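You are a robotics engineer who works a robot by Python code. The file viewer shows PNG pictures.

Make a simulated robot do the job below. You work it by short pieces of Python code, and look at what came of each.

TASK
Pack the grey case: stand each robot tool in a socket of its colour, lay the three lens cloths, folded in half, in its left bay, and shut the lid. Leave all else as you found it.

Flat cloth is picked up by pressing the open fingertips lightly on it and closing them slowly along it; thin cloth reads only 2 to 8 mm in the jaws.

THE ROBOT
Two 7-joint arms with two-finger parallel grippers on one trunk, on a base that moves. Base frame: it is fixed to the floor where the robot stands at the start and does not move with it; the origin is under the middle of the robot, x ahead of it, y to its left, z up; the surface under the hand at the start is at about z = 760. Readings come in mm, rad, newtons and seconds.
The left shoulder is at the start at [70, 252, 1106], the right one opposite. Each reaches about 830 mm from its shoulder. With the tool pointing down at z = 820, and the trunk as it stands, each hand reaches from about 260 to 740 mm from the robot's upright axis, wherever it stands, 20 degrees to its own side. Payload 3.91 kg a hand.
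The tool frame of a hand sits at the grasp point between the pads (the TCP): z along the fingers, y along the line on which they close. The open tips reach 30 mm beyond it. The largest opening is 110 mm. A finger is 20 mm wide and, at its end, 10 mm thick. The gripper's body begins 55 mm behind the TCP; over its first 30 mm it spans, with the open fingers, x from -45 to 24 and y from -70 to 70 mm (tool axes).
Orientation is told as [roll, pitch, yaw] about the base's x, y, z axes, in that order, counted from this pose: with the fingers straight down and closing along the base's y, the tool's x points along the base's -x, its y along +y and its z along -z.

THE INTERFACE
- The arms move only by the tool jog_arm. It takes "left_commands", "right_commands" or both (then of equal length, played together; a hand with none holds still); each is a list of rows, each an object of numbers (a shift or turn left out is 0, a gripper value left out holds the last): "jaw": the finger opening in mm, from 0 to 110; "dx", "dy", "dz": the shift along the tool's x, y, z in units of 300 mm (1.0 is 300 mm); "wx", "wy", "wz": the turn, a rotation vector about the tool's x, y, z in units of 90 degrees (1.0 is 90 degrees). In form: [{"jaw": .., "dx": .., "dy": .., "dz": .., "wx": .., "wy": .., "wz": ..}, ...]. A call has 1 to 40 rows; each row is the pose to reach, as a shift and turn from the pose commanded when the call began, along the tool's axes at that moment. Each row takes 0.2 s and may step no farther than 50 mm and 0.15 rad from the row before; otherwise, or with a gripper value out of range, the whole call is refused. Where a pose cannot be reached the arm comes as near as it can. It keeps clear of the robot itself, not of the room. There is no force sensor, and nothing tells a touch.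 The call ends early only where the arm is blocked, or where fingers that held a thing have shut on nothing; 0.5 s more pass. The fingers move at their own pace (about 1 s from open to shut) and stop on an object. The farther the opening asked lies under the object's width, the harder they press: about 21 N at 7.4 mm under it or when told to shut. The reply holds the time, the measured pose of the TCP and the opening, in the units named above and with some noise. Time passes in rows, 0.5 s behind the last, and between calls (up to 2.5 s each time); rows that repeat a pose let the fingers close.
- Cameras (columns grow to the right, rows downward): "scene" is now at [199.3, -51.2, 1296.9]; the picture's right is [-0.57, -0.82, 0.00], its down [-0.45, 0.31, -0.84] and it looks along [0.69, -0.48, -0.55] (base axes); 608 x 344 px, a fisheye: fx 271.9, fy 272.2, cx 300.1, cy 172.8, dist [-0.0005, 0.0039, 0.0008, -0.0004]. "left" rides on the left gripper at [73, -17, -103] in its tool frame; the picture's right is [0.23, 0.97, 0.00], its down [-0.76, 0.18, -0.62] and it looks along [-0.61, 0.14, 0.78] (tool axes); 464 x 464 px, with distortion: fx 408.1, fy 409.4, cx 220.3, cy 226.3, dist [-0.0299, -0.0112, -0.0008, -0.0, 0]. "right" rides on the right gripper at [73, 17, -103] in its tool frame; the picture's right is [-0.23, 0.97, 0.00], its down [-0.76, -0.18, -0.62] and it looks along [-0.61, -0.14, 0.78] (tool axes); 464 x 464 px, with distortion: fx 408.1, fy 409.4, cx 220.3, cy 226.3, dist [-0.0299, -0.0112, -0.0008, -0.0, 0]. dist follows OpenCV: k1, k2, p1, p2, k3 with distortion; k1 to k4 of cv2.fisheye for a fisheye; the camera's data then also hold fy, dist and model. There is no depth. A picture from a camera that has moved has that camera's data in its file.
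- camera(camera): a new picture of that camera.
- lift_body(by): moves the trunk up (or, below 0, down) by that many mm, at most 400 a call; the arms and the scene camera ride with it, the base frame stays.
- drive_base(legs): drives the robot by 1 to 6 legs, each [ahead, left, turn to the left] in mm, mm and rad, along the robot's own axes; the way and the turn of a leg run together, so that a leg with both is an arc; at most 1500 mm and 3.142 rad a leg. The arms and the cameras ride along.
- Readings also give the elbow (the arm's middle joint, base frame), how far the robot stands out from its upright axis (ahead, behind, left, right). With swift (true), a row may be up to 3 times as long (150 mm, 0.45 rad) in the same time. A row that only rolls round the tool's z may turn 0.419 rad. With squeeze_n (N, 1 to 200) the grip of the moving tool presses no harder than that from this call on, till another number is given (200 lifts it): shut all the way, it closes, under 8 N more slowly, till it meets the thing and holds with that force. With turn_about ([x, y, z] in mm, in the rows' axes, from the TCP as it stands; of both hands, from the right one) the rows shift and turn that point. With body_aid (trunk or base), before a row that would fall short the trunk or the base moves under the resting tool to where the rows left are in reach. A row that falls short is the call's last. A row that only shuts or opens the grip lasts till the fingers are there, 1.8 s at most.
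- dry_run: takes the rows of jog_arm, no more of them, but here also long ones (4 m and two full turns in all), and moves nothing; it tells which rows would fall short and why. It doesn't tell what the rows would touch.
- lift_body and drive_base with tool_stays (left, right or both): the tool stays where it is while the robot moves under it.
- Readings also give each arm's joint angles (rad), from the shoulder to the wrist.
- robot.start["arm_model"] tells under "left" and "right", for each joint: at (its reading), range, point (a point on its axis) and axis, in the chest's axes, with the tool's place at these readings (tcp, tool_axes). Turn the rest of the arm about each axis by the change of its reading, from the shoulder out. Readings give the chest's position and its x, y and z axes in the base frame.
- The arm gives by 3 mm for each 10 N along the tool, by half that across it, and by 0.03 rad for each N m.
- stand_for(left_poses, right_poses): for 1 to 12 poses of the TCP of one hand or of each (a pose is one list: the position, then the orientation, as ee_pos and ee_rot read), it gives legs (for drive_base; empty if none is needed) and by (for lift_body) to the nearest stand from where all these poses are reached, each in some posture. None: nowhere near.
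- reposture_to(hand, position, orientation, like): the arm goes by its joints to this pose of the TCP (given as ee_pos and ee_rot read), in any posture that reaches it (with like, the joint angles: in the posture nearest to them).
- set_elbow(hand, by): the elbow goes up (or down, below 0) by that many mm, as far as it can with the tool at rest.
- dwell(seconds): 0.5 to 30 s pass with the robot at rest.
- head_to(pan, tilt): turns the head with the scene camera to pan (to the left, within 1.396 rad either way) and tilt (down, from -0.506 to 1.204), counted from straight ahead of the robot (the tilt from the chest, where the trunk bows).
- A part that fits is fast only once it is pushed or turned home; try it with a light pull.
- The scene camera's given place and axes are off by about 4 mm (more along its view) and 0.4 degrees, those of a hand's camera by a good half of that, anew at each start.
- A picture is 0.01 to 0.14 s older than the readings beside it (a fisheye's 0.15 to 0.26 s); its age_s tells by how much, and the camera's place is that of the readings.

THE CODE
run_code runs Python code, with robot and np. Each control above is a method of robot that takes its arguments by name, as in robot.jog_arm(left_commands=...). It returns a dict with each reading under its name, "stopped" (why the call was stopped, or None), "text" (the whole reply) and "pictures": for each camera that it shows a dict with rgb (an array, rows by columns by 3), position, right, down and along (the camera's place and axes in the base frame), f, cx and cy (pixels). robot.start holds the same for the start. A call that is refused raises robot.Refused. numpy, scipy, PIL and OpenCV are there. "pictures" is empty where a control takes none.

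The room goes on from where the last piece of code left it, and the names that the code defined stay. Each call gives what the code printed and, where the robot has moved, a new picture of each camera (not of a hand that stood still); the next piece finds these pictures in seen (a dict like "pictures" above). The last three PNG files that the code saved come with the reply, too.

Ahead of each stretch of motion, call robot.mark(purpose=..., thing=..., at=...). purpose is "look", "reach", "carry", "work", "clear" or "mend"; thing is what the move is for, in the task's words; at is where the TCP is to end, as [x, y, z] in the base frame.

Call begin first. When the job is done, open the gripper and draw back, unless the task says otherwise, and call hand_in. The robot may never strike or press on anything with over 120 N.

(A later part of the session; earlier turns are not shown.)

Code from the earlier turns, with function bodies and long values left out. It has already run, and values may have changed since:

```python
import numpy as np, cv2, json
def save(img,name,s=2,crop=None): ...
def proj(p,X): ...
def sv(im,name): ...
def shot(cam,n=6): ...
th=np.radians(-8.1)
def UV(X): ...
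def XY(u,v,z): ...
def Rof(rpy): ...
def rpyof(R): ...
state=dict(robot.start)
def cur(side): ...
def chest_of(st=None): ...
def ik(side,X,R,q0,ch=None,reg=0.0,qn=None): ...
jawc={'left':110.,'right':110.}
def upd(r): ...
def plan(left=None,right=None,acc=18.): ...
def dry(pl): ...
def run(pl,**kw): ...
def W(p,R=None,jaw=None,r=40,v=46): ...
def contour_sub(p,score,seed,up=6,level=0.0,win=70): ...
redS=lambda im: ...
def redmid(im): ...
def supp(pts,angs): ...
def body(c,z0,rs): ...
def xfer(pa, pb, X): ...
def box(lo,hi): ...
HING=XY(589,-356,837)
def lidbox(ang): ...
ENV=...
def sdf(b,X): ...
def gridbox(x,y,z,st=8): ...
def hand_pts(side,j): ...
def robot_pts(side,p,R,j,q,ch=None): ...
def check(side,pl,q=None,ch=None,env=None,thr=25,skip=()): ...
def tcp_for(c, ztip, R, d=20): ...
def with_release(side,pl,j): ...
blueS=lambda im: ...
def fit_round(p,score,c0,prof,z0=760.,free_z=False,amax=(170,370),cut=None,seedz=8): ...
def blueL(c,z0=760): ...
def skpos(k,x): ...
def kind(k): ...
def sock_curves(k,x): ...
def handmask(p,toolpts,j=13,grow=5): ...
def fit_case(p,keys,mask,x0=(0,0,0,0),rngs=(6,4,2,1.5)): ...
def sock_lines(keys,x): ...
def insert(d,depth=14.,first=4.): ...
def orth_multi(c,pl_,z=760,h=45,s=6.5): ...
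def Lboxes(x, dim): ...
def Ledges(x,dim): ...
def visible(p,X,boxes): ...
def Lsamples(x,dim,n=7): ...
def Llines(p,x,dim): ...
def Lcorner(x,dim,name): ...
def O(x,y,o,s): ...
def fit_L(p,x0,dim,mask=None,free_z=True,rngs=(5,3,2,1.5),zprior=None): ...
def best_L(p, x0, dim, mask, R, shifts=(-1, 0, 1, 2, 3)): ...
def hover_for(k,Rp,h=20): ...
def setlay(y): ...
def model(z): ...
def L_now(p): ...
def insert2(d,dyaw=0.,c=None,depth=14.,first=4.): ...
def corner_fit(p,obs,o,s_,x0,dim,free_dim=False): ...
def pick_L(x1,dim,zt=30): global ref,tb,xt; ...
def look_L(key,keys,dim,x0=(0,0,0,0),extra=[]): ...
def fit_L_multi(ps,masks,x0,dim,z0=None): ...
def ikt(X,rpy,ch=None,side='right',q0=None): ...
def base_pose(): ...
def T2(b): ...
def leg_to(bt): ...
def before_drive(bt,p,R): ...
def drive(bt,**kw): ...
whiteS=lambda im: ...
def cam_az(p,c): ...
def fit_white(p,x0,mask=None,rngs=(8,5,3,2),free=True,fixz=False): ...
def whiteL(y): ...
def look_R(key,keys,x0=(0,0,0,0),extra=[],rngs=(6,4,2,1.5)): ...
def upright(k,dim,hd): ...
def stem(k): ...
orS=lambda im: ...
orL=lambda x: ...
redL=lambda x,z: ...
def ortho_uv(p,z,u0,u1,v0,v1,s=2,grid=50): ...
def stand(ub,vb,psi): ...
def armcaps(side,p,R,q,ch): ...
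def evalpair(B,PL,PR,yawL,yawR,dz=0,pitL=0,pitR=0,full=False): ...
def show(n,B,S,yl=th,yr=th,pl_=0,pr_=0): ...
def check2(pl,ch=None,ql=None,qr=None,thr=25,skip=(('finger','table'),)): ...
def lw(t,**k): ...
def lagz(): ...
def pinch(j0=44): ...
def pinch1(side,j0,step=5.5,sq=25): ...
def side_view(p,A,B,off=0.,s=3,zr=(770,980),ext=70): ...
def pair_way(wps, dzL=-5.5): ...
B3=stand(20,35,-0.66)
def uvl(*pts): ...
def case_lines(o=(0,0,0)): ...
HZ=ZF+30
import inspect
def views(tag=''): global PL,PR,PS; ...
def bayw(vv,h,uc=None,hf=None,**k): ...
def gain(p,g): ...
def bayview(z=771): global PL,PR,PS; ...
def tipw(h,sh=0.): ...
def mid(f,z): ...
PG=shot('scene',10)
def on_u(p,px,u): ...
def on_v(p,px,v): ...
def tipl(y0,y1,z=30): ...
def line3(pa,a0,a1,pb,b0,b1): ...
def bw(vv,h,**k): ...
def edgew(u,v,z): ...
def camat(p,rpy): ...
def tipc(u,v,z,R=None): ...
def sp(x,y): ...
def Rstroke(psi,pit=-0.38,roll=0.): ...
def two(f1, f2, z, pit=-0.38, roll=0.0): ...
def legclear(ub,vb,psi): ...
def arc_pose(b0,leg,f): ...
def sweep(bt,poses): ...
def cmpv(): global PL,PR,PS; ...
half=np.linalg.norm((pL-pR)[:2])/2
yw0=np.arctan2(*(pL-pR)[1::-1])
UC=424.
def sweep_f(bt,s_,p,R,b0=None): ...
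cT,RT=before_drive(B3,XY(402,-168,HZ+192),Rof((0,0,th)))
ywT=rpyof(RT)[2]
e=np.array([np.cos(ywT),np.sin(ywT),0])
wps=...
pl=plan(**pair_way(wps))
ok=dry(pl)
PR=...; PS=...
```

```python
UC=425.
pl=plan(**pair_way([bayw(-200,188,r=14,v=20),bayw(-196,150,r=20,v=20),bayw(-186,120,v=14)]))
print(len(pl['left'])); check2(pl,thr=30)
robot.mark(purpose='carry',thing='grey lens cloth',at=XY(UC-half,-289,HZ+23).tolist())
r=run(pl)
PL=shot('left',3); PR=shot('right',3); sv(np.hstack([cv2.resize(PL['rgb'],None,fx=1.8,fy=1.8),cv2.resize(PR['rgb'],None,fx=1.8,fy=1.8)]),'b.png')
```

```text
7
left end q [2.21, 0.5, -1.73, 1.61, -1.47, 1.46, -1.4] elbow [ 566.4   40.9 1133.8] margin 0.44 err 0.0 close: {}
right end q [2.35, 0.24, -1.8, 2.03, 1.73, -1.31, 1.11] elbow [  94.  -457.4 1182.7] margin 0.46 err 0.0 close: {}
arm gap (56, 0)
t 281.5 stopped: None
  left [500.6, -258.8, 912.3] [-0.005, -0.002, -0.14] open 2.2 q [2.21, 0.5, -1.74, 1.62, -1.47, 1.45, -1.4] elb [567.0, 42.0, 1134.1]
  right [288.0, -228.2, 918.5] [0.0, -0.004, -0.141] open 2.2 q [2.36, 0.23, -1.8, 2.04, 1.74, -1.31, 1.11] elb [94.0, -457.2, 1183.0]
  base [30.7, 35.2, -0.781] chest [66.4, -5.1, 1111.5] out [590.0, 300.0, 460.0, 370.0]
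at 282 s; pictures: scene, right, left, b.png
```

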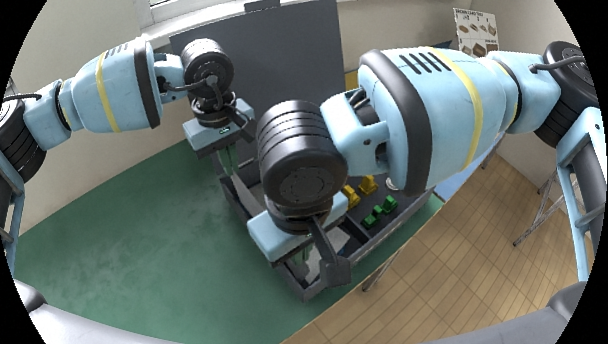

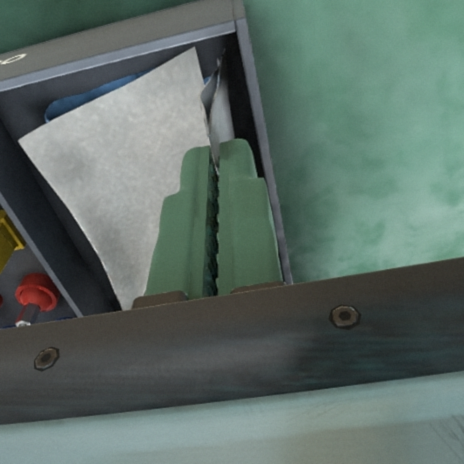

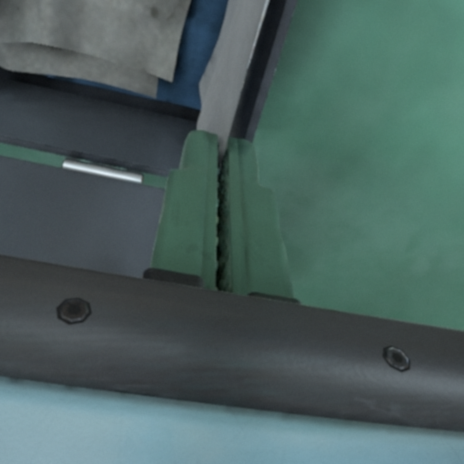

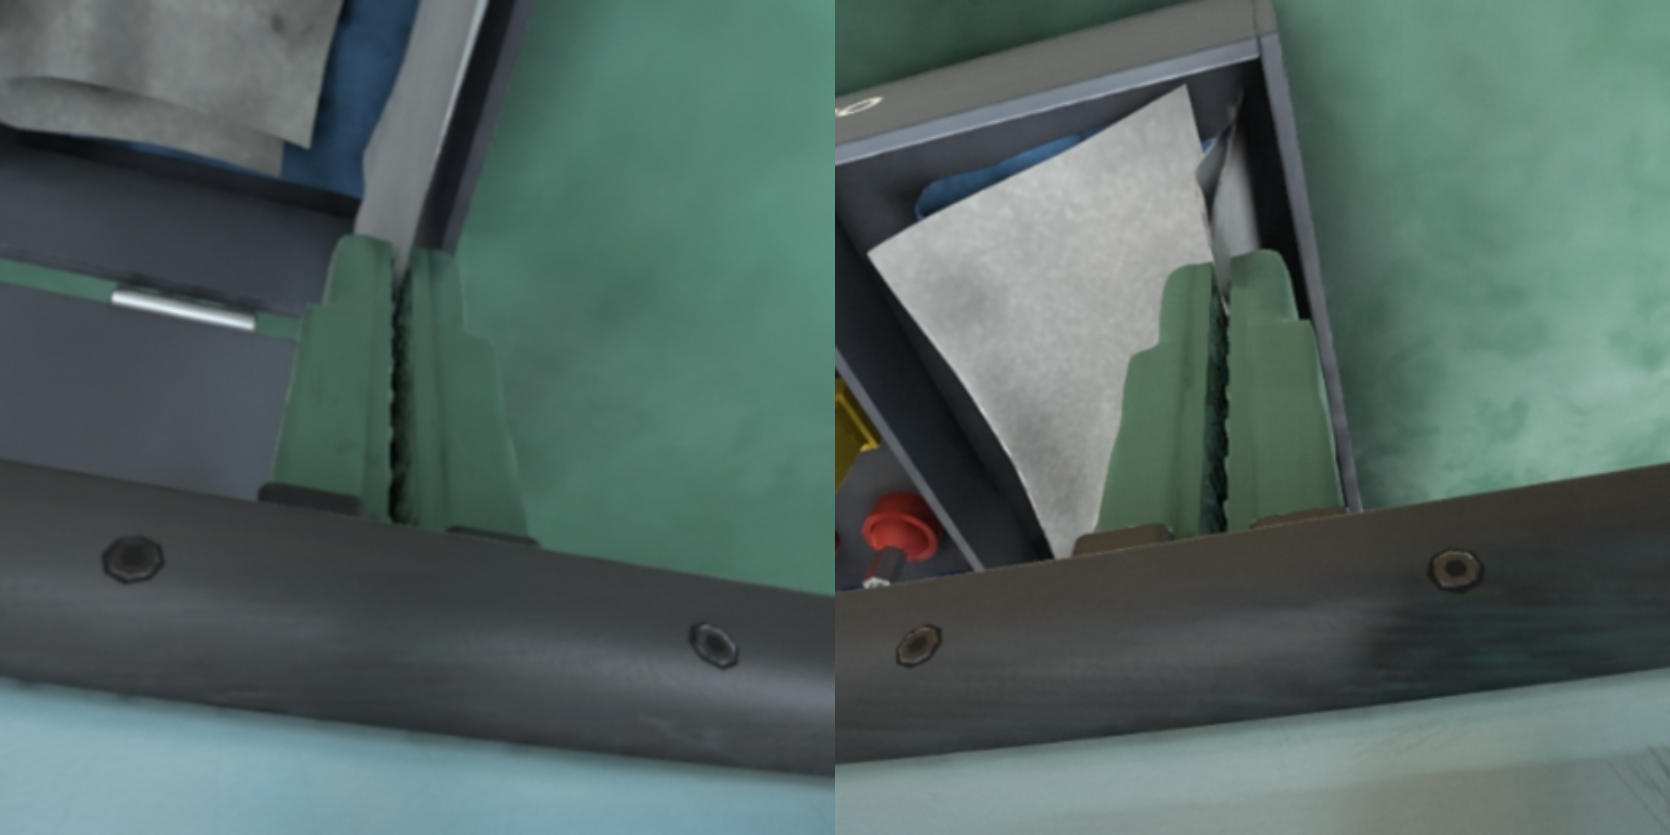

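```python
pl=plan(**pair_way([bayw(-190,110,r=5,v=10),bayw(-216,98,r=15,v=15),bayw(-280,31,r=6,v=16),bayw(-287,23,v=10)]))
print(len(pl['left'])); check2(pl,thr=20)
r=run(pl); bayview(780)
```

```text
11
left end q [2.02, 0.15, -1.78, 1.1, -1.53, 1.35, -1.55] elbow [ 506.3  -58.6 1073.4] margin 0.55 err 0.0 close: {('body', 'lid'): (16, 10)}
right end q [2.21, 0.43, -1.99, 1.97, 1.53, -1.19, 0.88] elbow [  42.5 -497.9 1126.9] margin 0.48 err 0.0 close: {('finger', 'wallF'): (18, 6)}
arm gap (56, 0)
t 284.7 stopped: None
  left [486.1, -358.9, 815.7] [-0.003, 0.002, -0.142] open 2.2 q [2.01, 0.15, -1.78, 1.1, -1.54, 1.34, -1.55] elb [507.1, -57.8, 1073.0]
  right [273.8, -328.5, 821.9] [-0.002, -0.005, -0.141] open 2.2 q [2.2, 0.44, -1.98, 1.97, 1.52, -1.19, 0.88] elb [42.0, -498.1, 1126.0]
  base [30.7, 35.2, -0.781] chest [66.5, -4.9, 1112.9] out [650.0, 300.0, 350.0, 440.0]
at 285 s; pictures: scene, right, left, a.png, b.png
```

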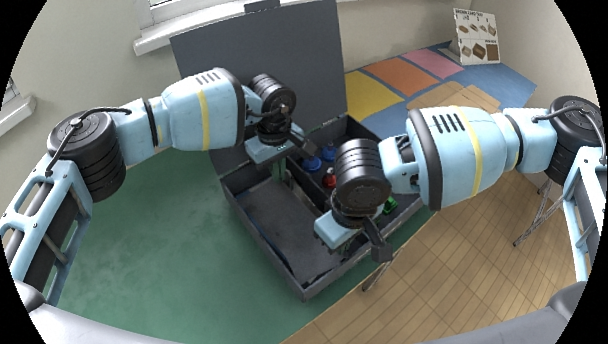

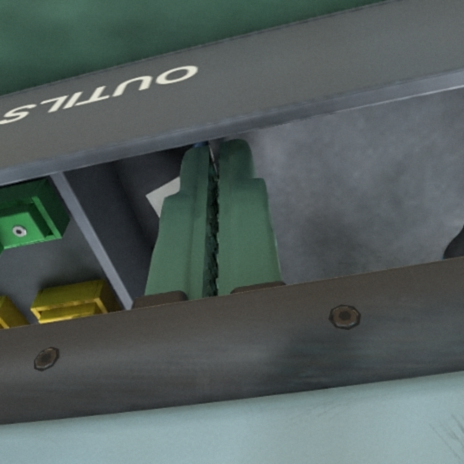

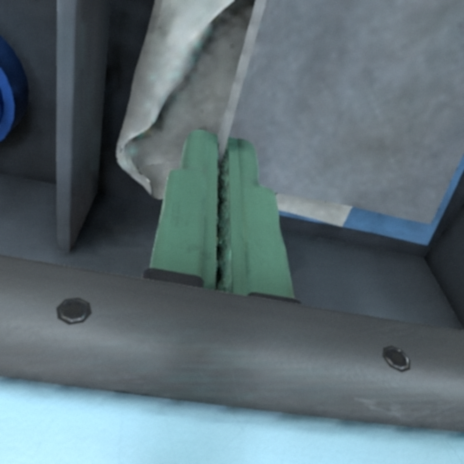

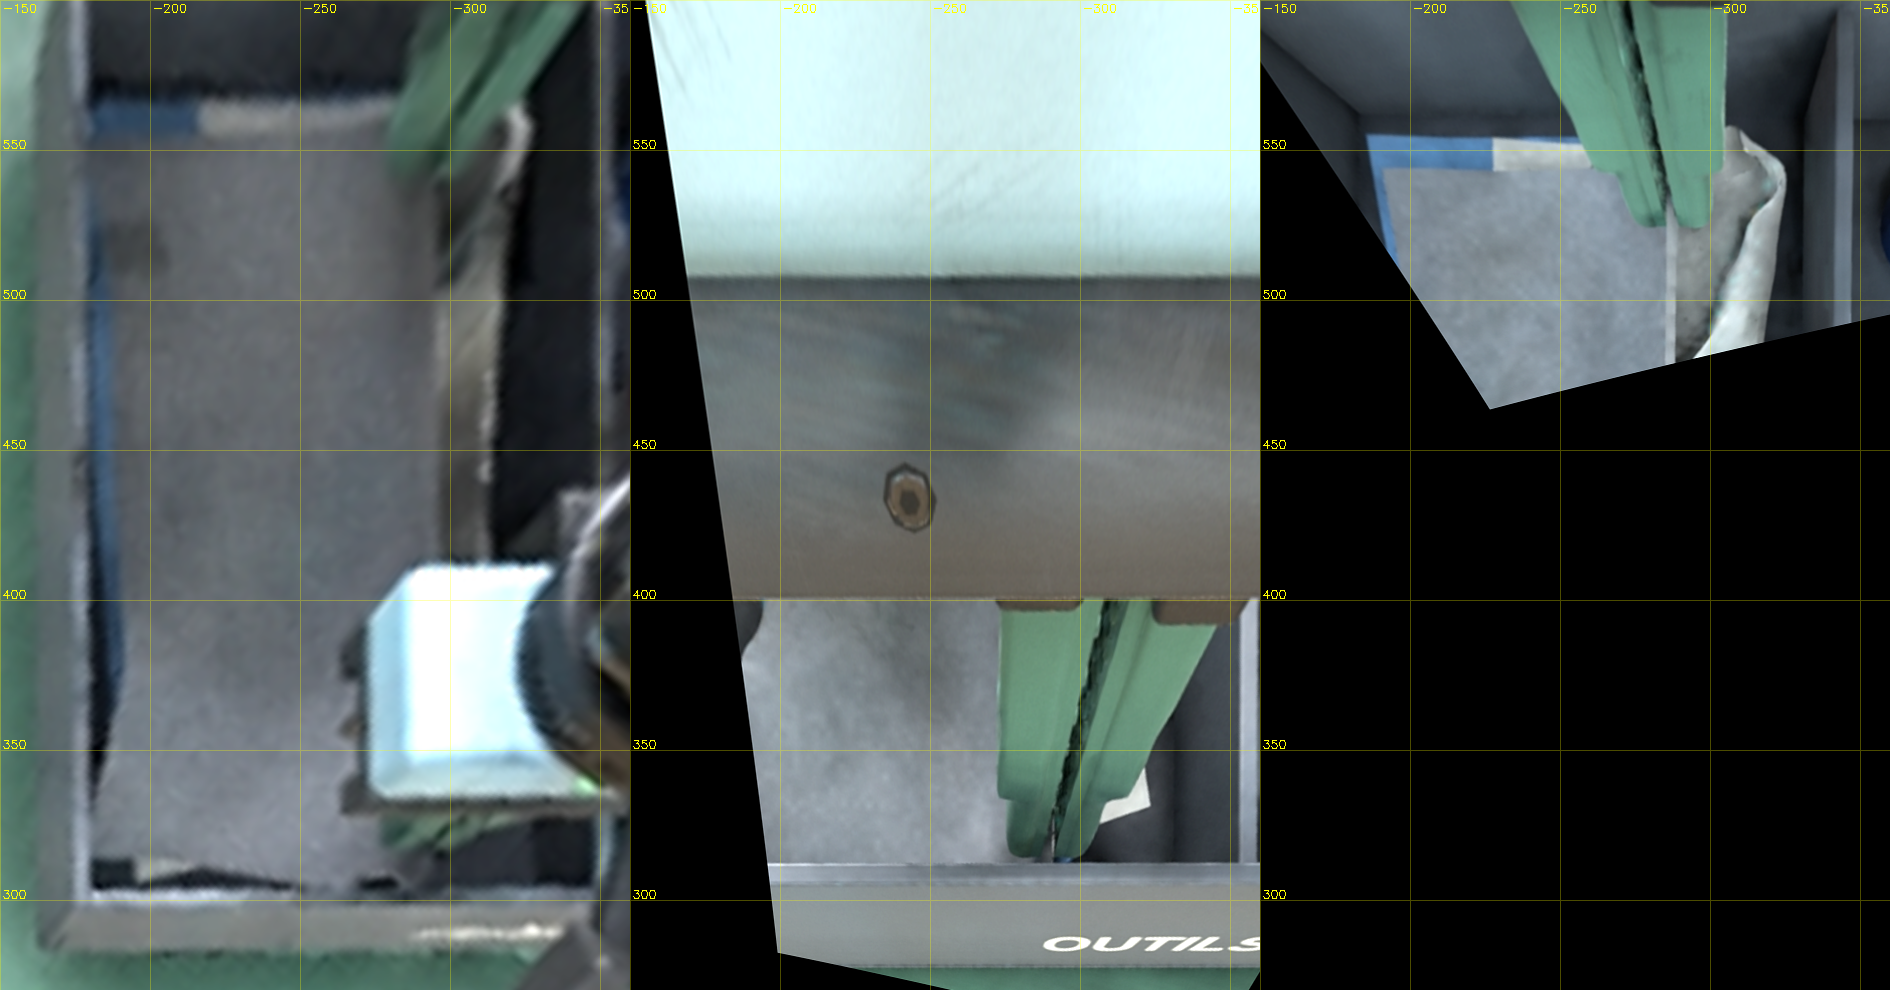

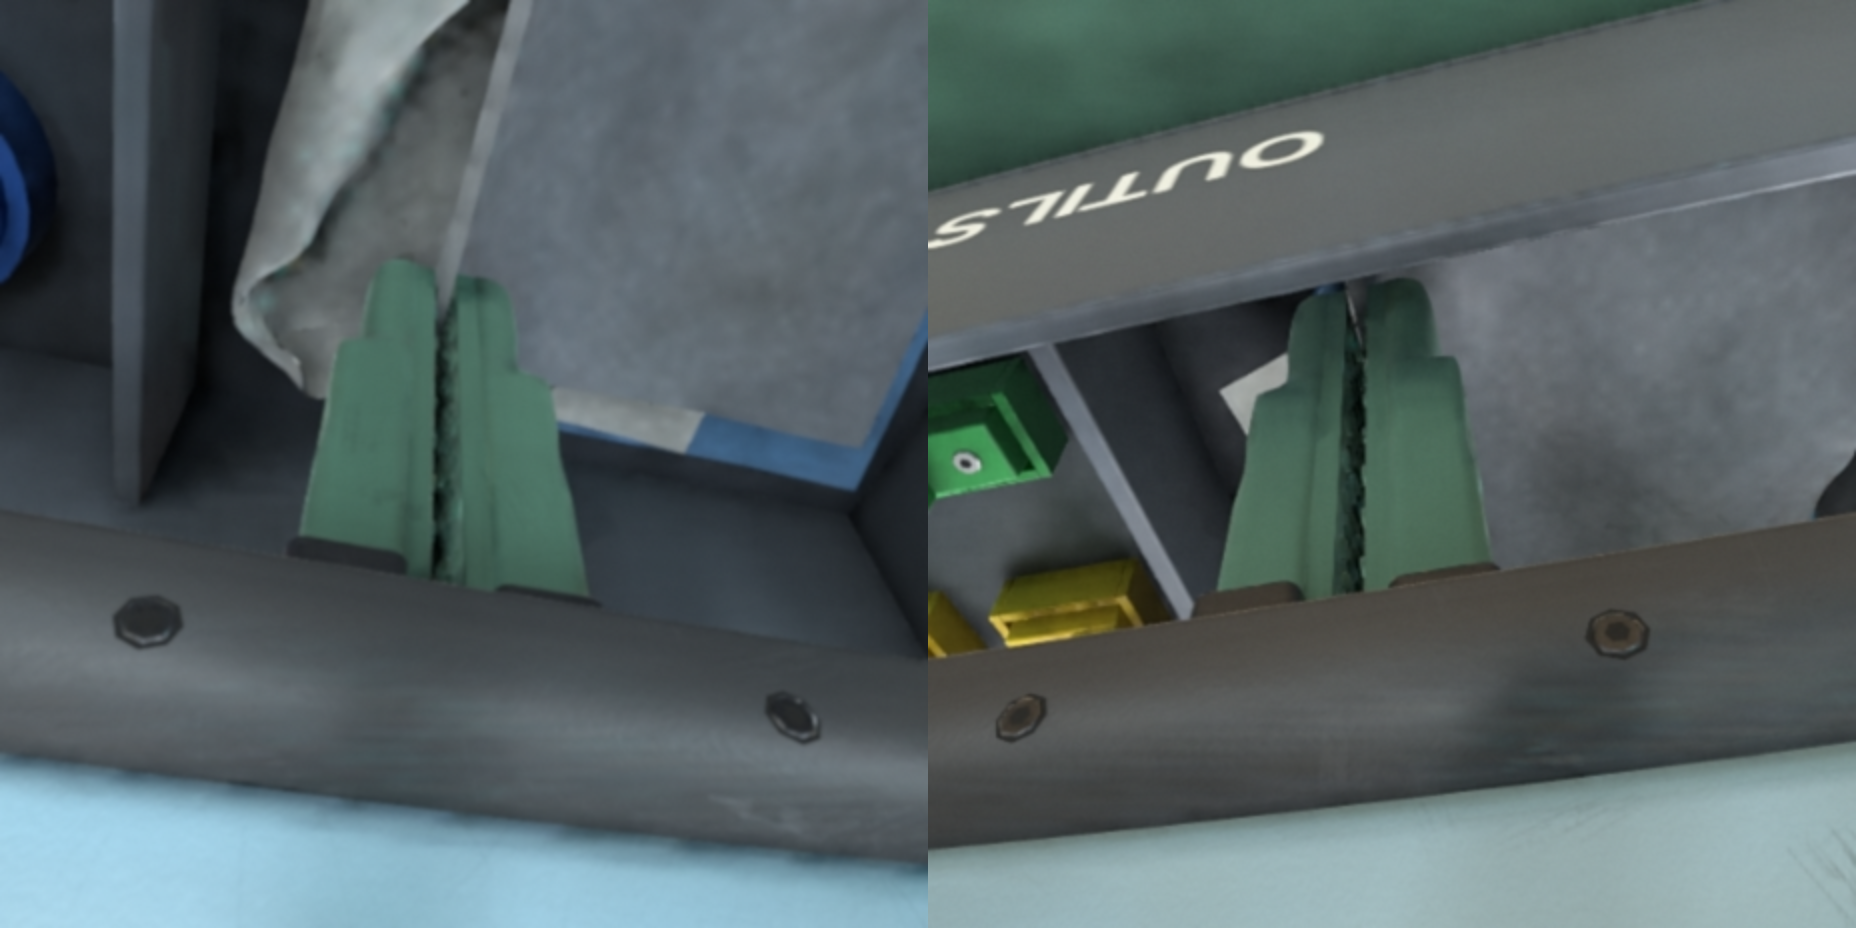

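```python
robot.mark(purpose='clear',thing='grey lens cloth',at=XY(UC-half,-280,HZ+110).tolist())
rows=[{'jaw':20.}]
r=robot.jog_arm(left_commands=rows,right_commands=rows); upd(r); jawc['left']=jawc['right']=20
pl=plan(left=[W(XY(UC+half,-297,HZ+40-5.5),None,jaw=20,r=8,v=12),W(XY(UC+half-15,-290,HZ+85-5.5),None,jaw=20,r=20,v=24),W(XY(UC+half-45,-230,HZ+120),None,jaw=40,v=30)],
        right=[W(XY(UC-half,-297,HZ+40),None,jaw=20,r=8,v=12),W(XY(UC-half,-300,HZ+85),None,jaw=20,r=20,v=24),W(XY(UC-half-35,-340,HZ+120),None,jaw=40,v=30)])
check2(pl,thr=16)
r=run(pl); bayview(782)
PS=shot('scene',24); save(gain(PS,1.3)['rgb'],'c.png',5,crop=(150,0,370,130))
```

```text
left end q [2.2, 0.35, -1.71, 1.56, -1.46, 1.47, -1.3] elbow [ 544.8   -3.8 1135.8] margin 0.52 err 0.0 close: {}
right end q [2.39, 0.66, -1.9, 2.08, 1.71, -1.33, 0.72] elbow [ -35.4 -515.8 1176.5] margin 0.43 err 0.0 close: {}
arm gap (49, 4)
t 287.5 stopped: None
  left [450.6, -295.7, 918.7] [-0.005, 0.002, -0.14] open 40.0 q [2.19, 0.36, -1.7, 1.57, -1.47, 1.48, -1.3] elb [546.3, -2.1, 1132.9]
  right [231.3, -376.5, 919.0] [0.005, 0.0, -0.141] open 40.0 q [2.38, 0.67, -1.89, 2.08, 1.71, -1.34, 0.72] elb [-37.1, -516.9, 1173.8]
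  base [30.7, 35.2, -0.781] chest [66.6, -5.3, 1112.4] out [580.0, 300.0, 410.0, 510.0]
at 287 s; pictures: scene, right, left, a.png, b.png, c.png
```

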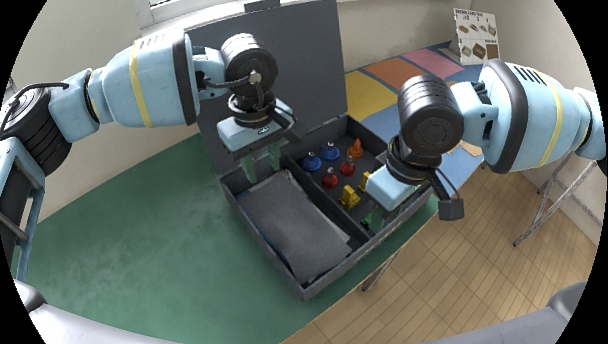

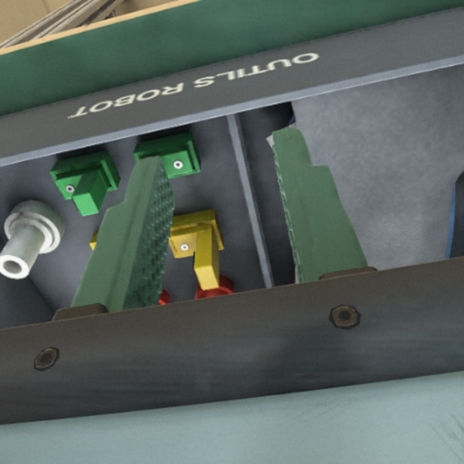

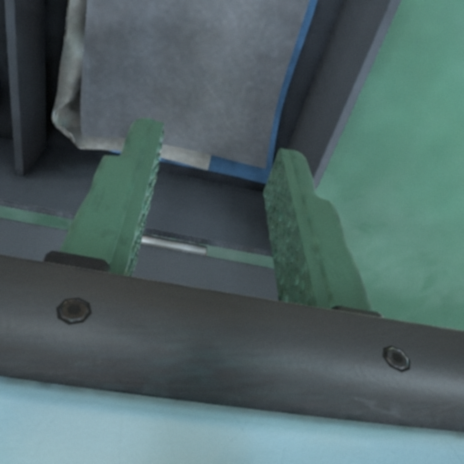

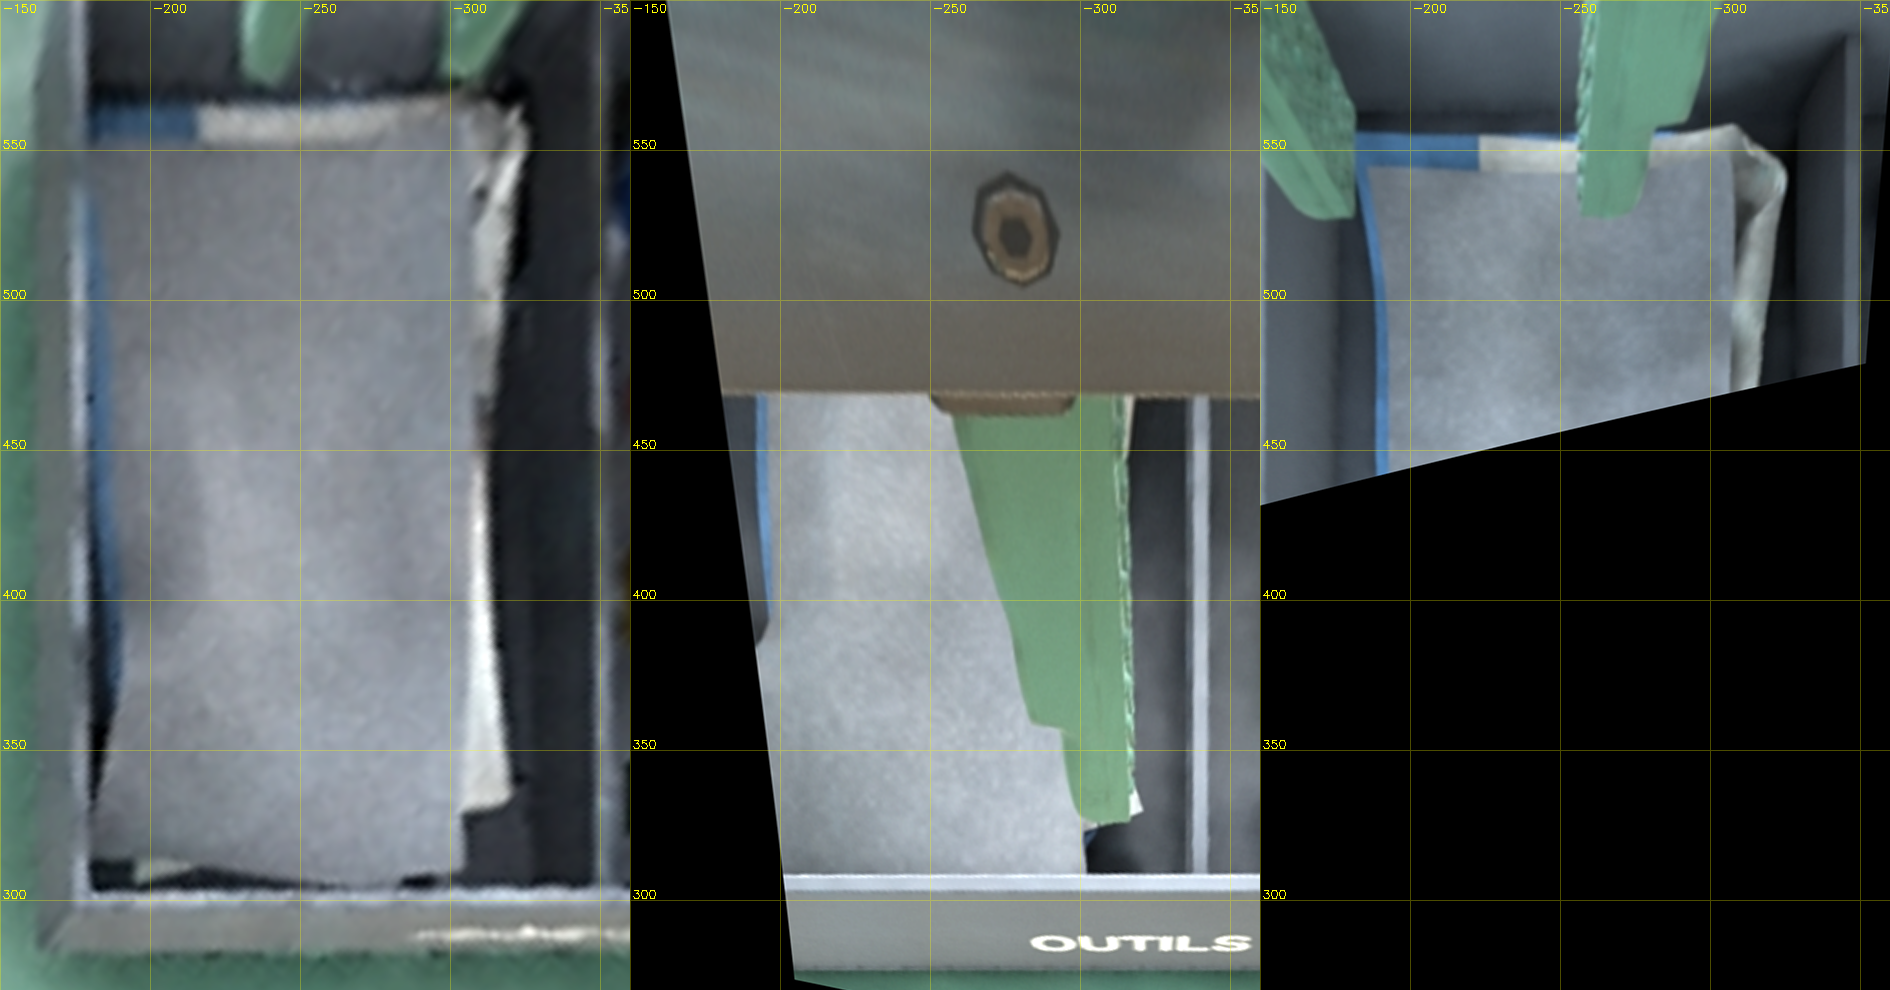

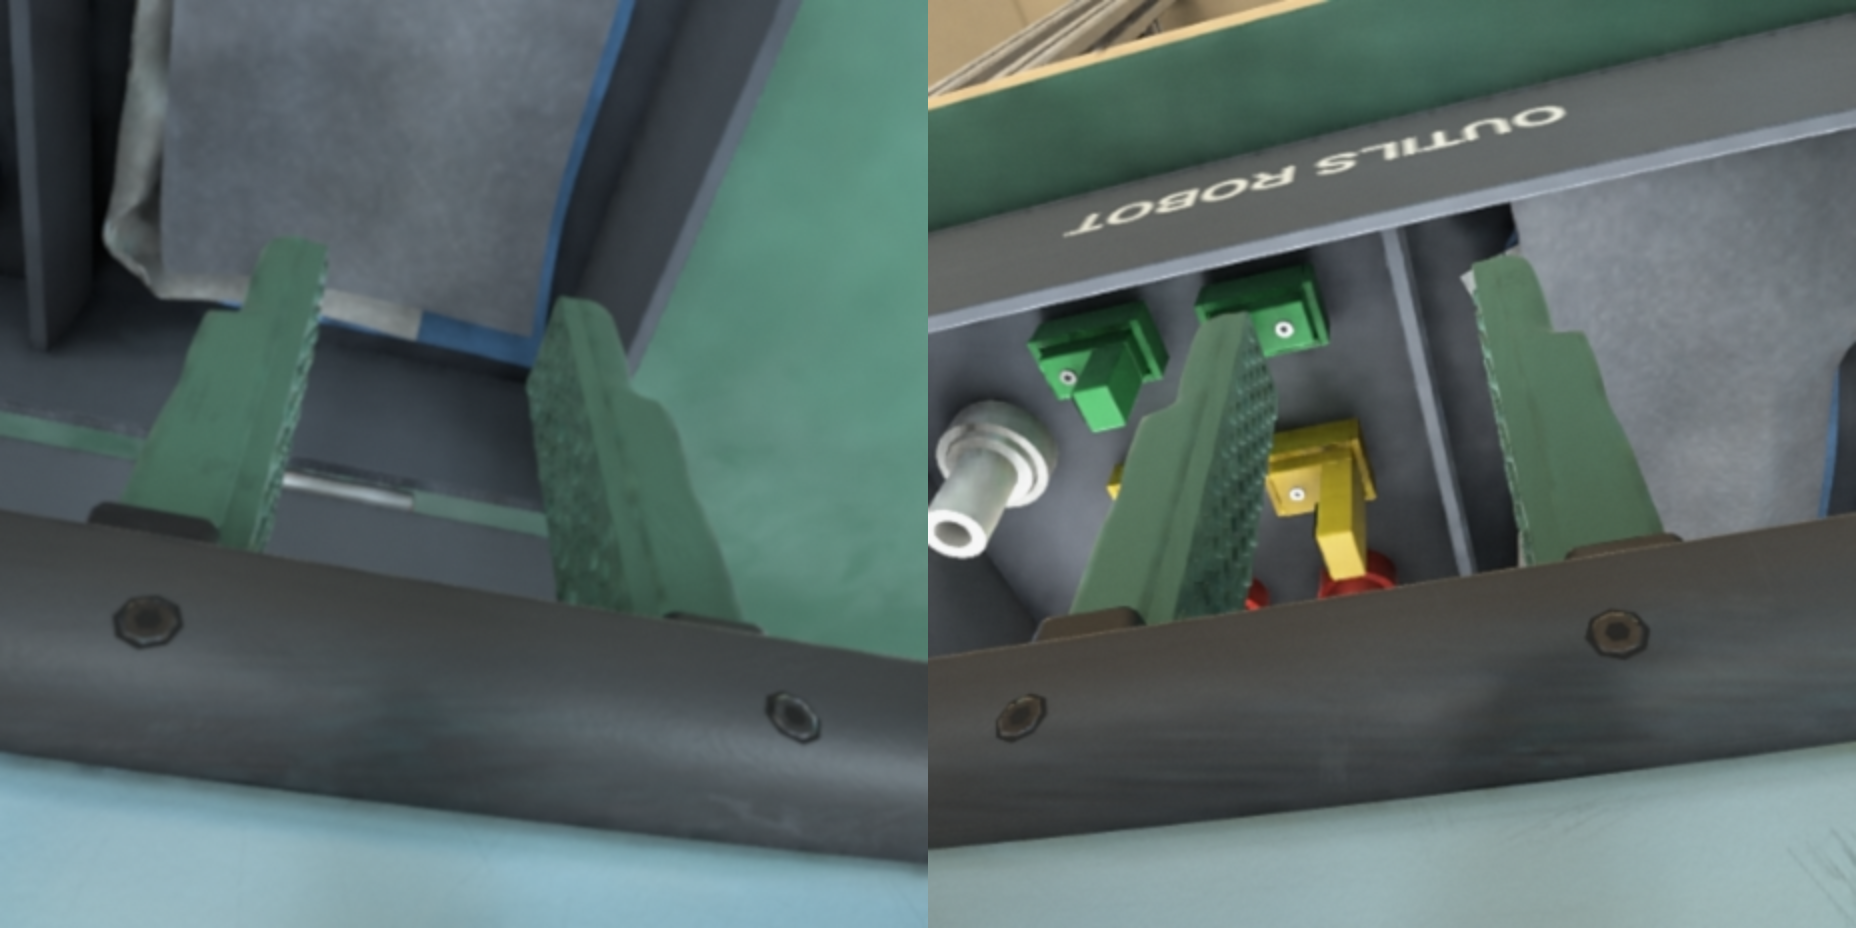

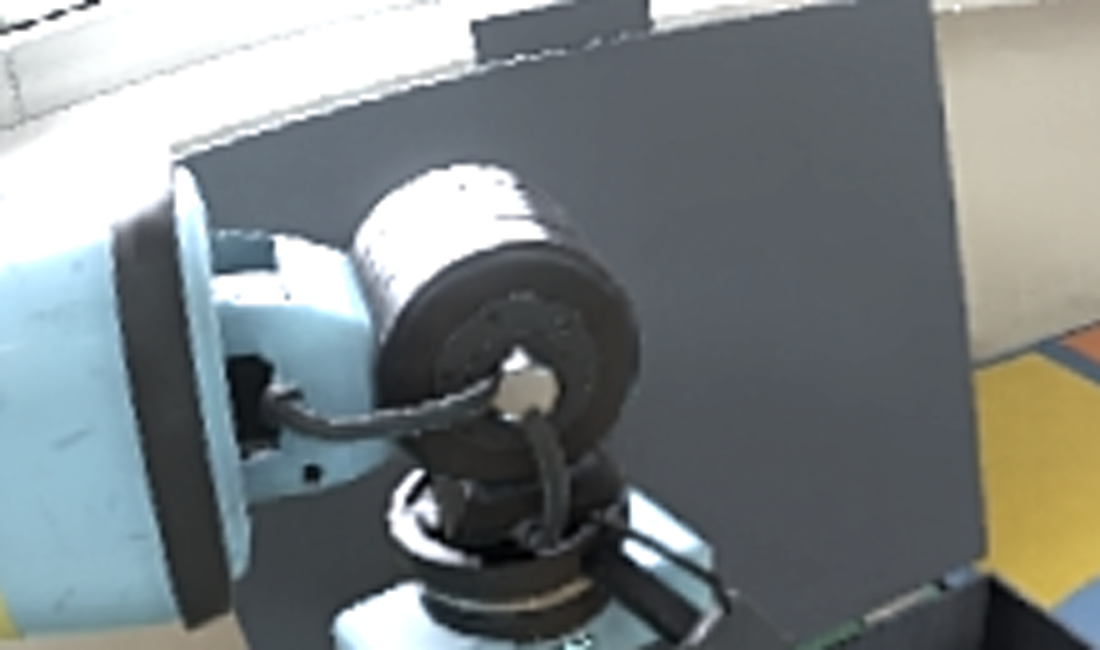

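```python
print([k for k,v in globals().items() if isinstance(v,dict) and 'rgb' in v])
S0=robot.start['pictures']['scene']; print(UV(S0['position']),UV(PS['position']),UV(PG['position']))
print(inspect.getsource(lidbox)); print(HING)
save(gain(S0,1.3)['rgb'],'a.png',3)
sv(np.hstack([robot.start['pictures'][k]['rgb'] for k in ('left','right')]),'b.png')
```

```text
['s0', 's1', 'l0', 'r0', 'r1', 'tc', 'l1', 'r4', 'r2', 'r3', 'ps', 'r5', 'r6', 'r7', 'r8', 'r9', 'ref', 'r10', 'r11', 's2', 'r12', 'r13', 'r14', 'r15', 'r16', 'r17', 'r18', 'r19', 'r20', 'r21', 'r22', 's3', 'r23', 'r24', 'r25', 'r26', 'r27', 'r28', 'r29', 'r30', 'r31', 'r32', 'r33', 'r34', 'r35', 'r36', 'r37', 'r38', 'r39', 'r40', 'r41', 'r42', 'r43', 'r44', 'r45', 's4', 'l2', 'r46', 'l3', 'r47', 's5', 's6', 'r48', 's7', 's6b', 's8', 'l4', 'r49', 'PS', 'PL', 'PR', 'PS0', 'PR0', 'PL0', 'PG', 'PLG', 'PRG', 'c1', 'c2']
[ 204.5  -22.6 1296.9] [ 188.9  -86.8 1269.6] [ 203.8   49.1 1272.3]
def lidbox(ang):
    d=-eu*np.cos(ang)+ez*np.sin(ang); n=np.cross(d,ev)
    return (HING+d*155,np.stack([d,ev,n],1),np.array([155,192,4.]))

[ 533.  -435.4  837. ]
at 287 s; pictures: a.png, b.png
```

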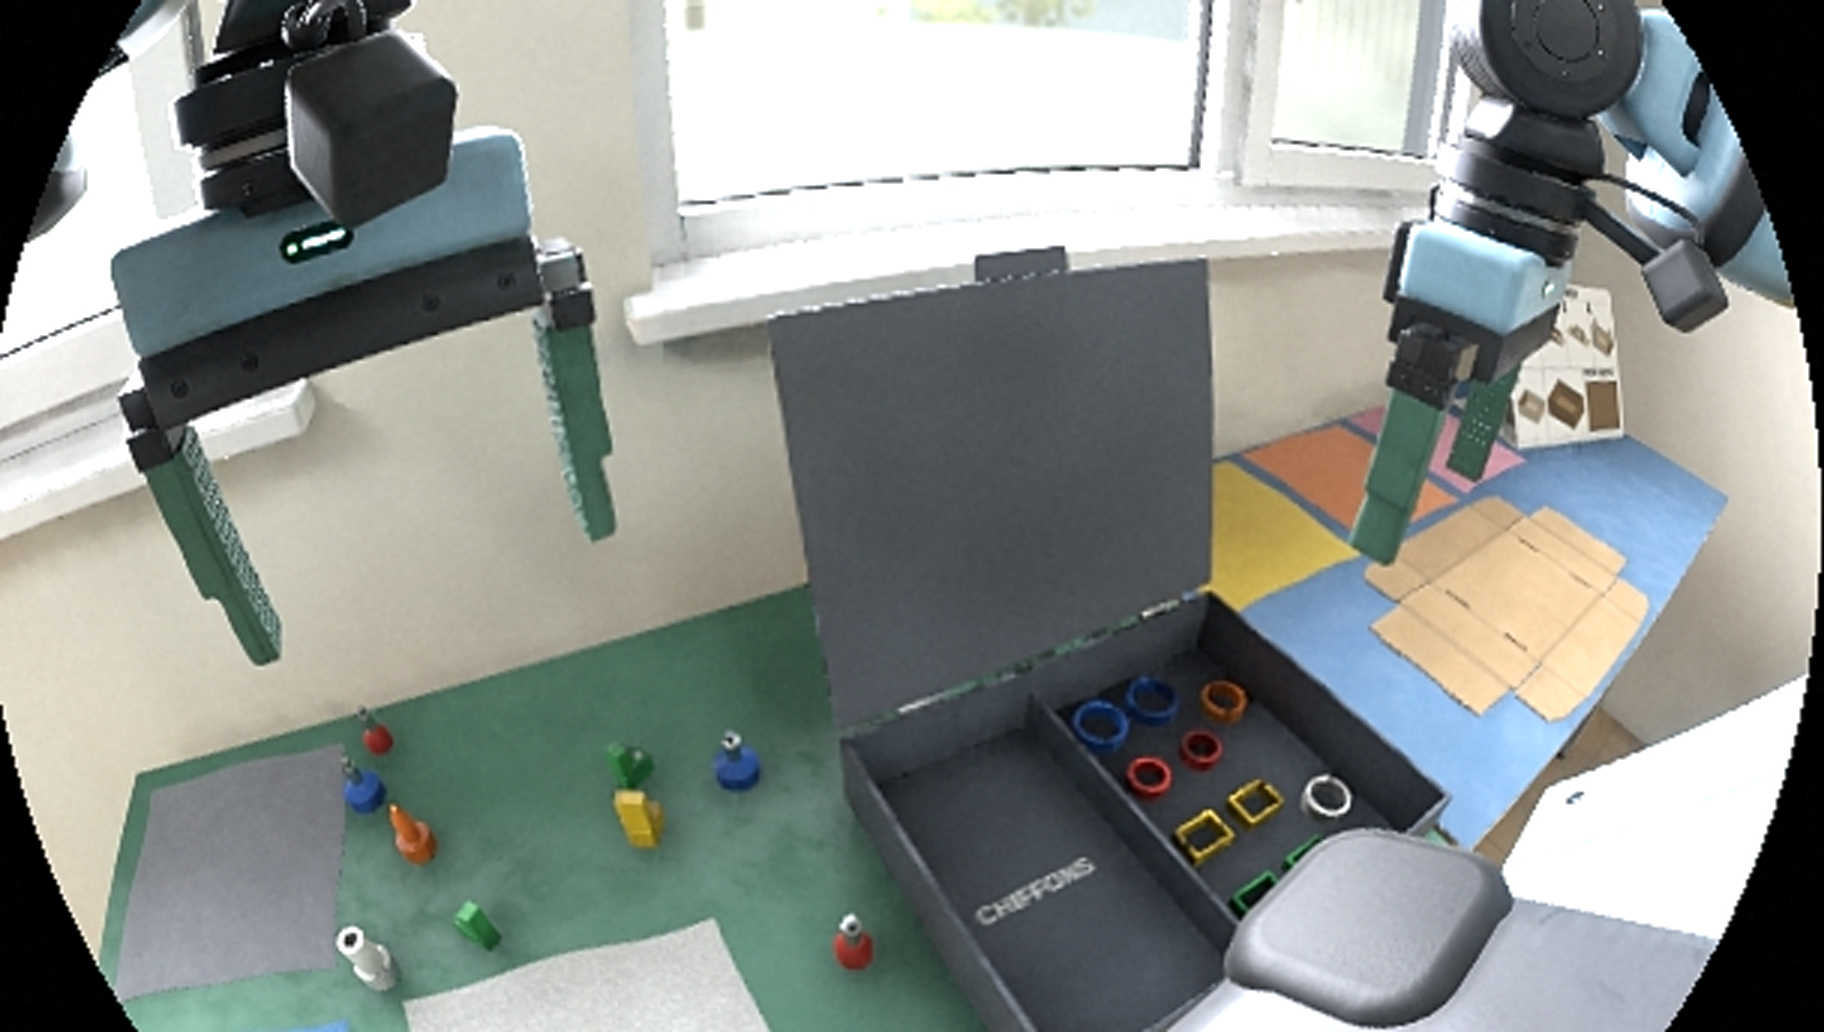

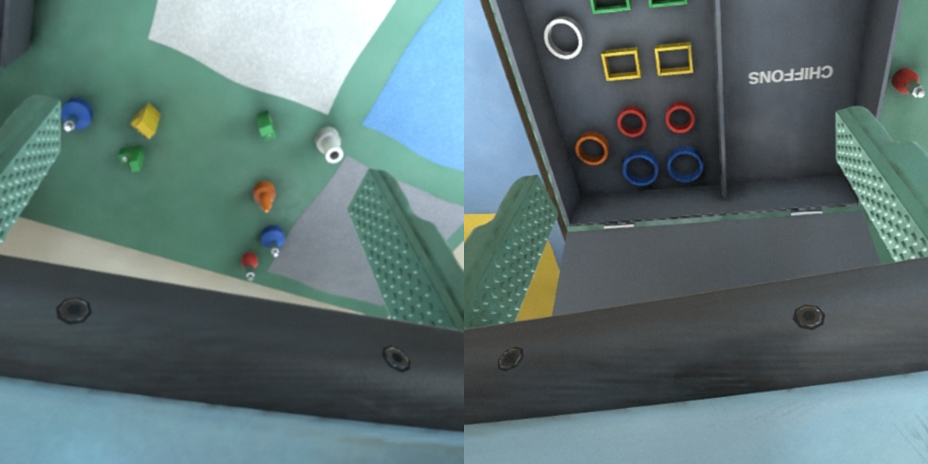

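```python
cand={k:globals()[k] for k in ('s0','s1','s2','s3','s4','s5','s6','s7','s8','PG','PS0','PS')}
for k,p in cand.items(): print(k,UV(p['position']),proj(p,XY(672,-355,1130)))
tiles=[]
for k in ('s1','s3','s4','s5','s6','s7'):
    p=cand[k]; c=proj(p,XY(672,-355,1110)); x0=int(np.clip(c[0]-110,0,608-220)); y0=int(np.clip(c[1]-40,0,344-110))
    im=cv2.resize(gain(p,1.1)['rgb'][y0:y0+110,x0:x0+220],None,fx=4,fy=4,interpolation=cv2.INTER_CUBIC); cv2.putText(im,f'{k} {x0},{y0}',(5,430),0,0.7,(255,255,0),2); tiles.append(im)
sv(np.vstack([np.hstack(tiles[i:i+2]) for i in (0,2,4)]),'a.png')
```

```text
s0 [ 204.5  -22.6 1296.9] [340.7  93.1]
s1 [ 202.2   28.9 1274. ] [525.6  64.7]
s2 [ 202.2   29.  1273.4] [525.7  64.5]
s3 [ 173.1   44.3 1252.5] [626.9  67.8]
s4 [ 183.7  244.3 1271.5] [659.8 164.5]
s5 [ 182.8  243.7 1273.1] [659.1 164.7]
s6 [ 183.4  244.  1273.4] [659.2 164.9]
s7 [ 183.3  244.  1273.4] [659.2 164.9]
s8 [ 186.5  -86.9 1272.2] [263.1  11.1]
PG [ 203.8   49.1 1272.3] [497.   47.2]
PS0 [ 280.4  216.6 1269. ] [630.6 136.8]
PS [ 188.9  -86.8 1269.6] [263.1  10.1]
at 287 s; pictures: a.png
```

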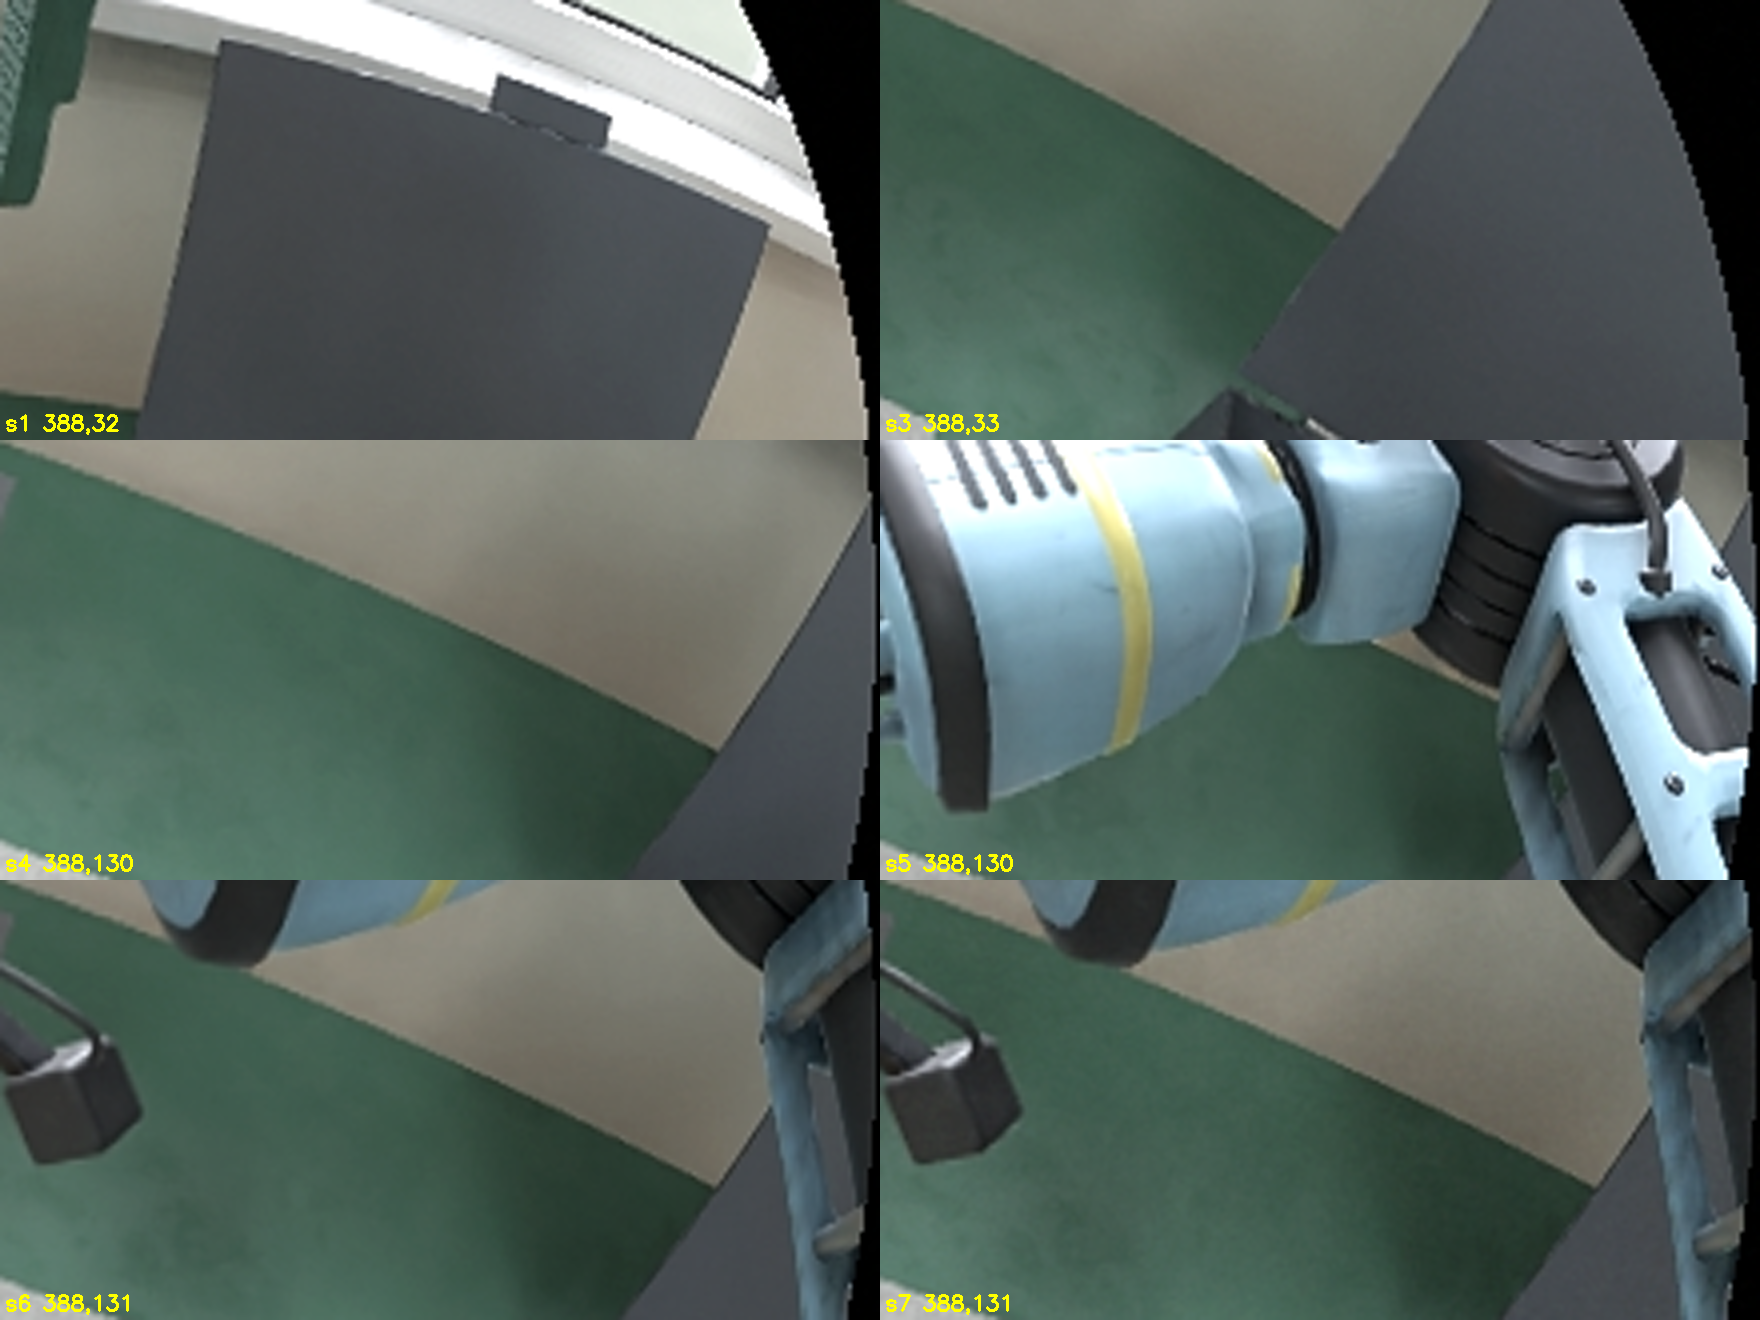

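```python
print(ENV)
print(HING)
PS=shot('scene',8); PL=shot('left',4); PR=shot('right',4)
from PIL import Image
Image.fromarray(PS['rgb']).resize((1216,688),Image.LANCZOS).save('ps.png')
Image.fromarray(np.hstack([PL['rgb'],PR['rgb']])).save('plr.png')
Image.fromarray(S0['rgb']).resize((1216,688),Image.LANCZOS).save('s0.png')
```

```text
{'lid': (array([ 572.7, -441.1,  986.7]), array([[ 0.3,  0.1, -1. ],
       [-0. ,  1. ,  0.1],
       [ 1. ,  0. ,  0.3]]), array([155., 192.,   4.])), 'wallL': (array([ 406.1, -226.5,  797. ]), array([[ 1. ,  0.1,  0. ],
       [-0.1,  1. ,  0. ],
       [ 0. ,  0. ,  1. ]]), array([152.,   3.,  37.])), 'wallR': (array([ 352.9, -600.7,  797. ]), array([[ 1. ,  0.1,  0. ],
       [-0.1,  1. ,  0. ],
       [ 0. ,  0. ,  1. ]]), array([152.,   3.,  37.])), 'wallF': (array([ 232.5, -392.7,  797. ]), array([[ 1. ,  0.1,  0. ],
       [-0.1,  1. ,  0. ],
       [ 0. ,  0. ,  1. ]]), array([  3.5, 192. ,  37. ])), 'wallB': (array([ 527. , -434.6,  797. ]), array([[ 1. ,  0.1,  0. ],
       [-0.1,  1. ,  0. ],
       [ 0. ,  0. ,  1. ]]), array([  3., 192.,  37.])), 'div': (array([ 382.2, -394.8,  784. ]), array([[ 1. ,  0.1,  0. ],
       [-0.1,  1. ,  0. ],
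       [ 0. ,  0. ,  1. ]]), array([152.,   3.,  24.])), 'table': (array([546.3, -75.7, 740. ]), array([[ 1. ,  0.1,  0. ],
       [-0.1,  1. ,  0. ],
       [ 0. ,  0. ,  1. ]]), array([306.5, 558. ,  20. ])), 'wall': (array([ 935.6, -133.2, 1250. ]), array([[ 1. ,  0.1,  0. ],
       [-0.1,  1. ,  0. ],
       [ 0. ,  0. ,  1. ]]), array([  55., 2000., 1250.])), 'sill': (array([ 915.8, -130.3, 1080. ]), array([[ 1. ,  0.1,  0. ],
       [-0.1,  1. ,  0. ],
       [ 0. ,  0. ,  1. ]]), array([  75., 2000.,   25.]))}
[ 533.  -435.4  837. ]
at 287 s; pictures: ps.png, plr.png, s0.png
```

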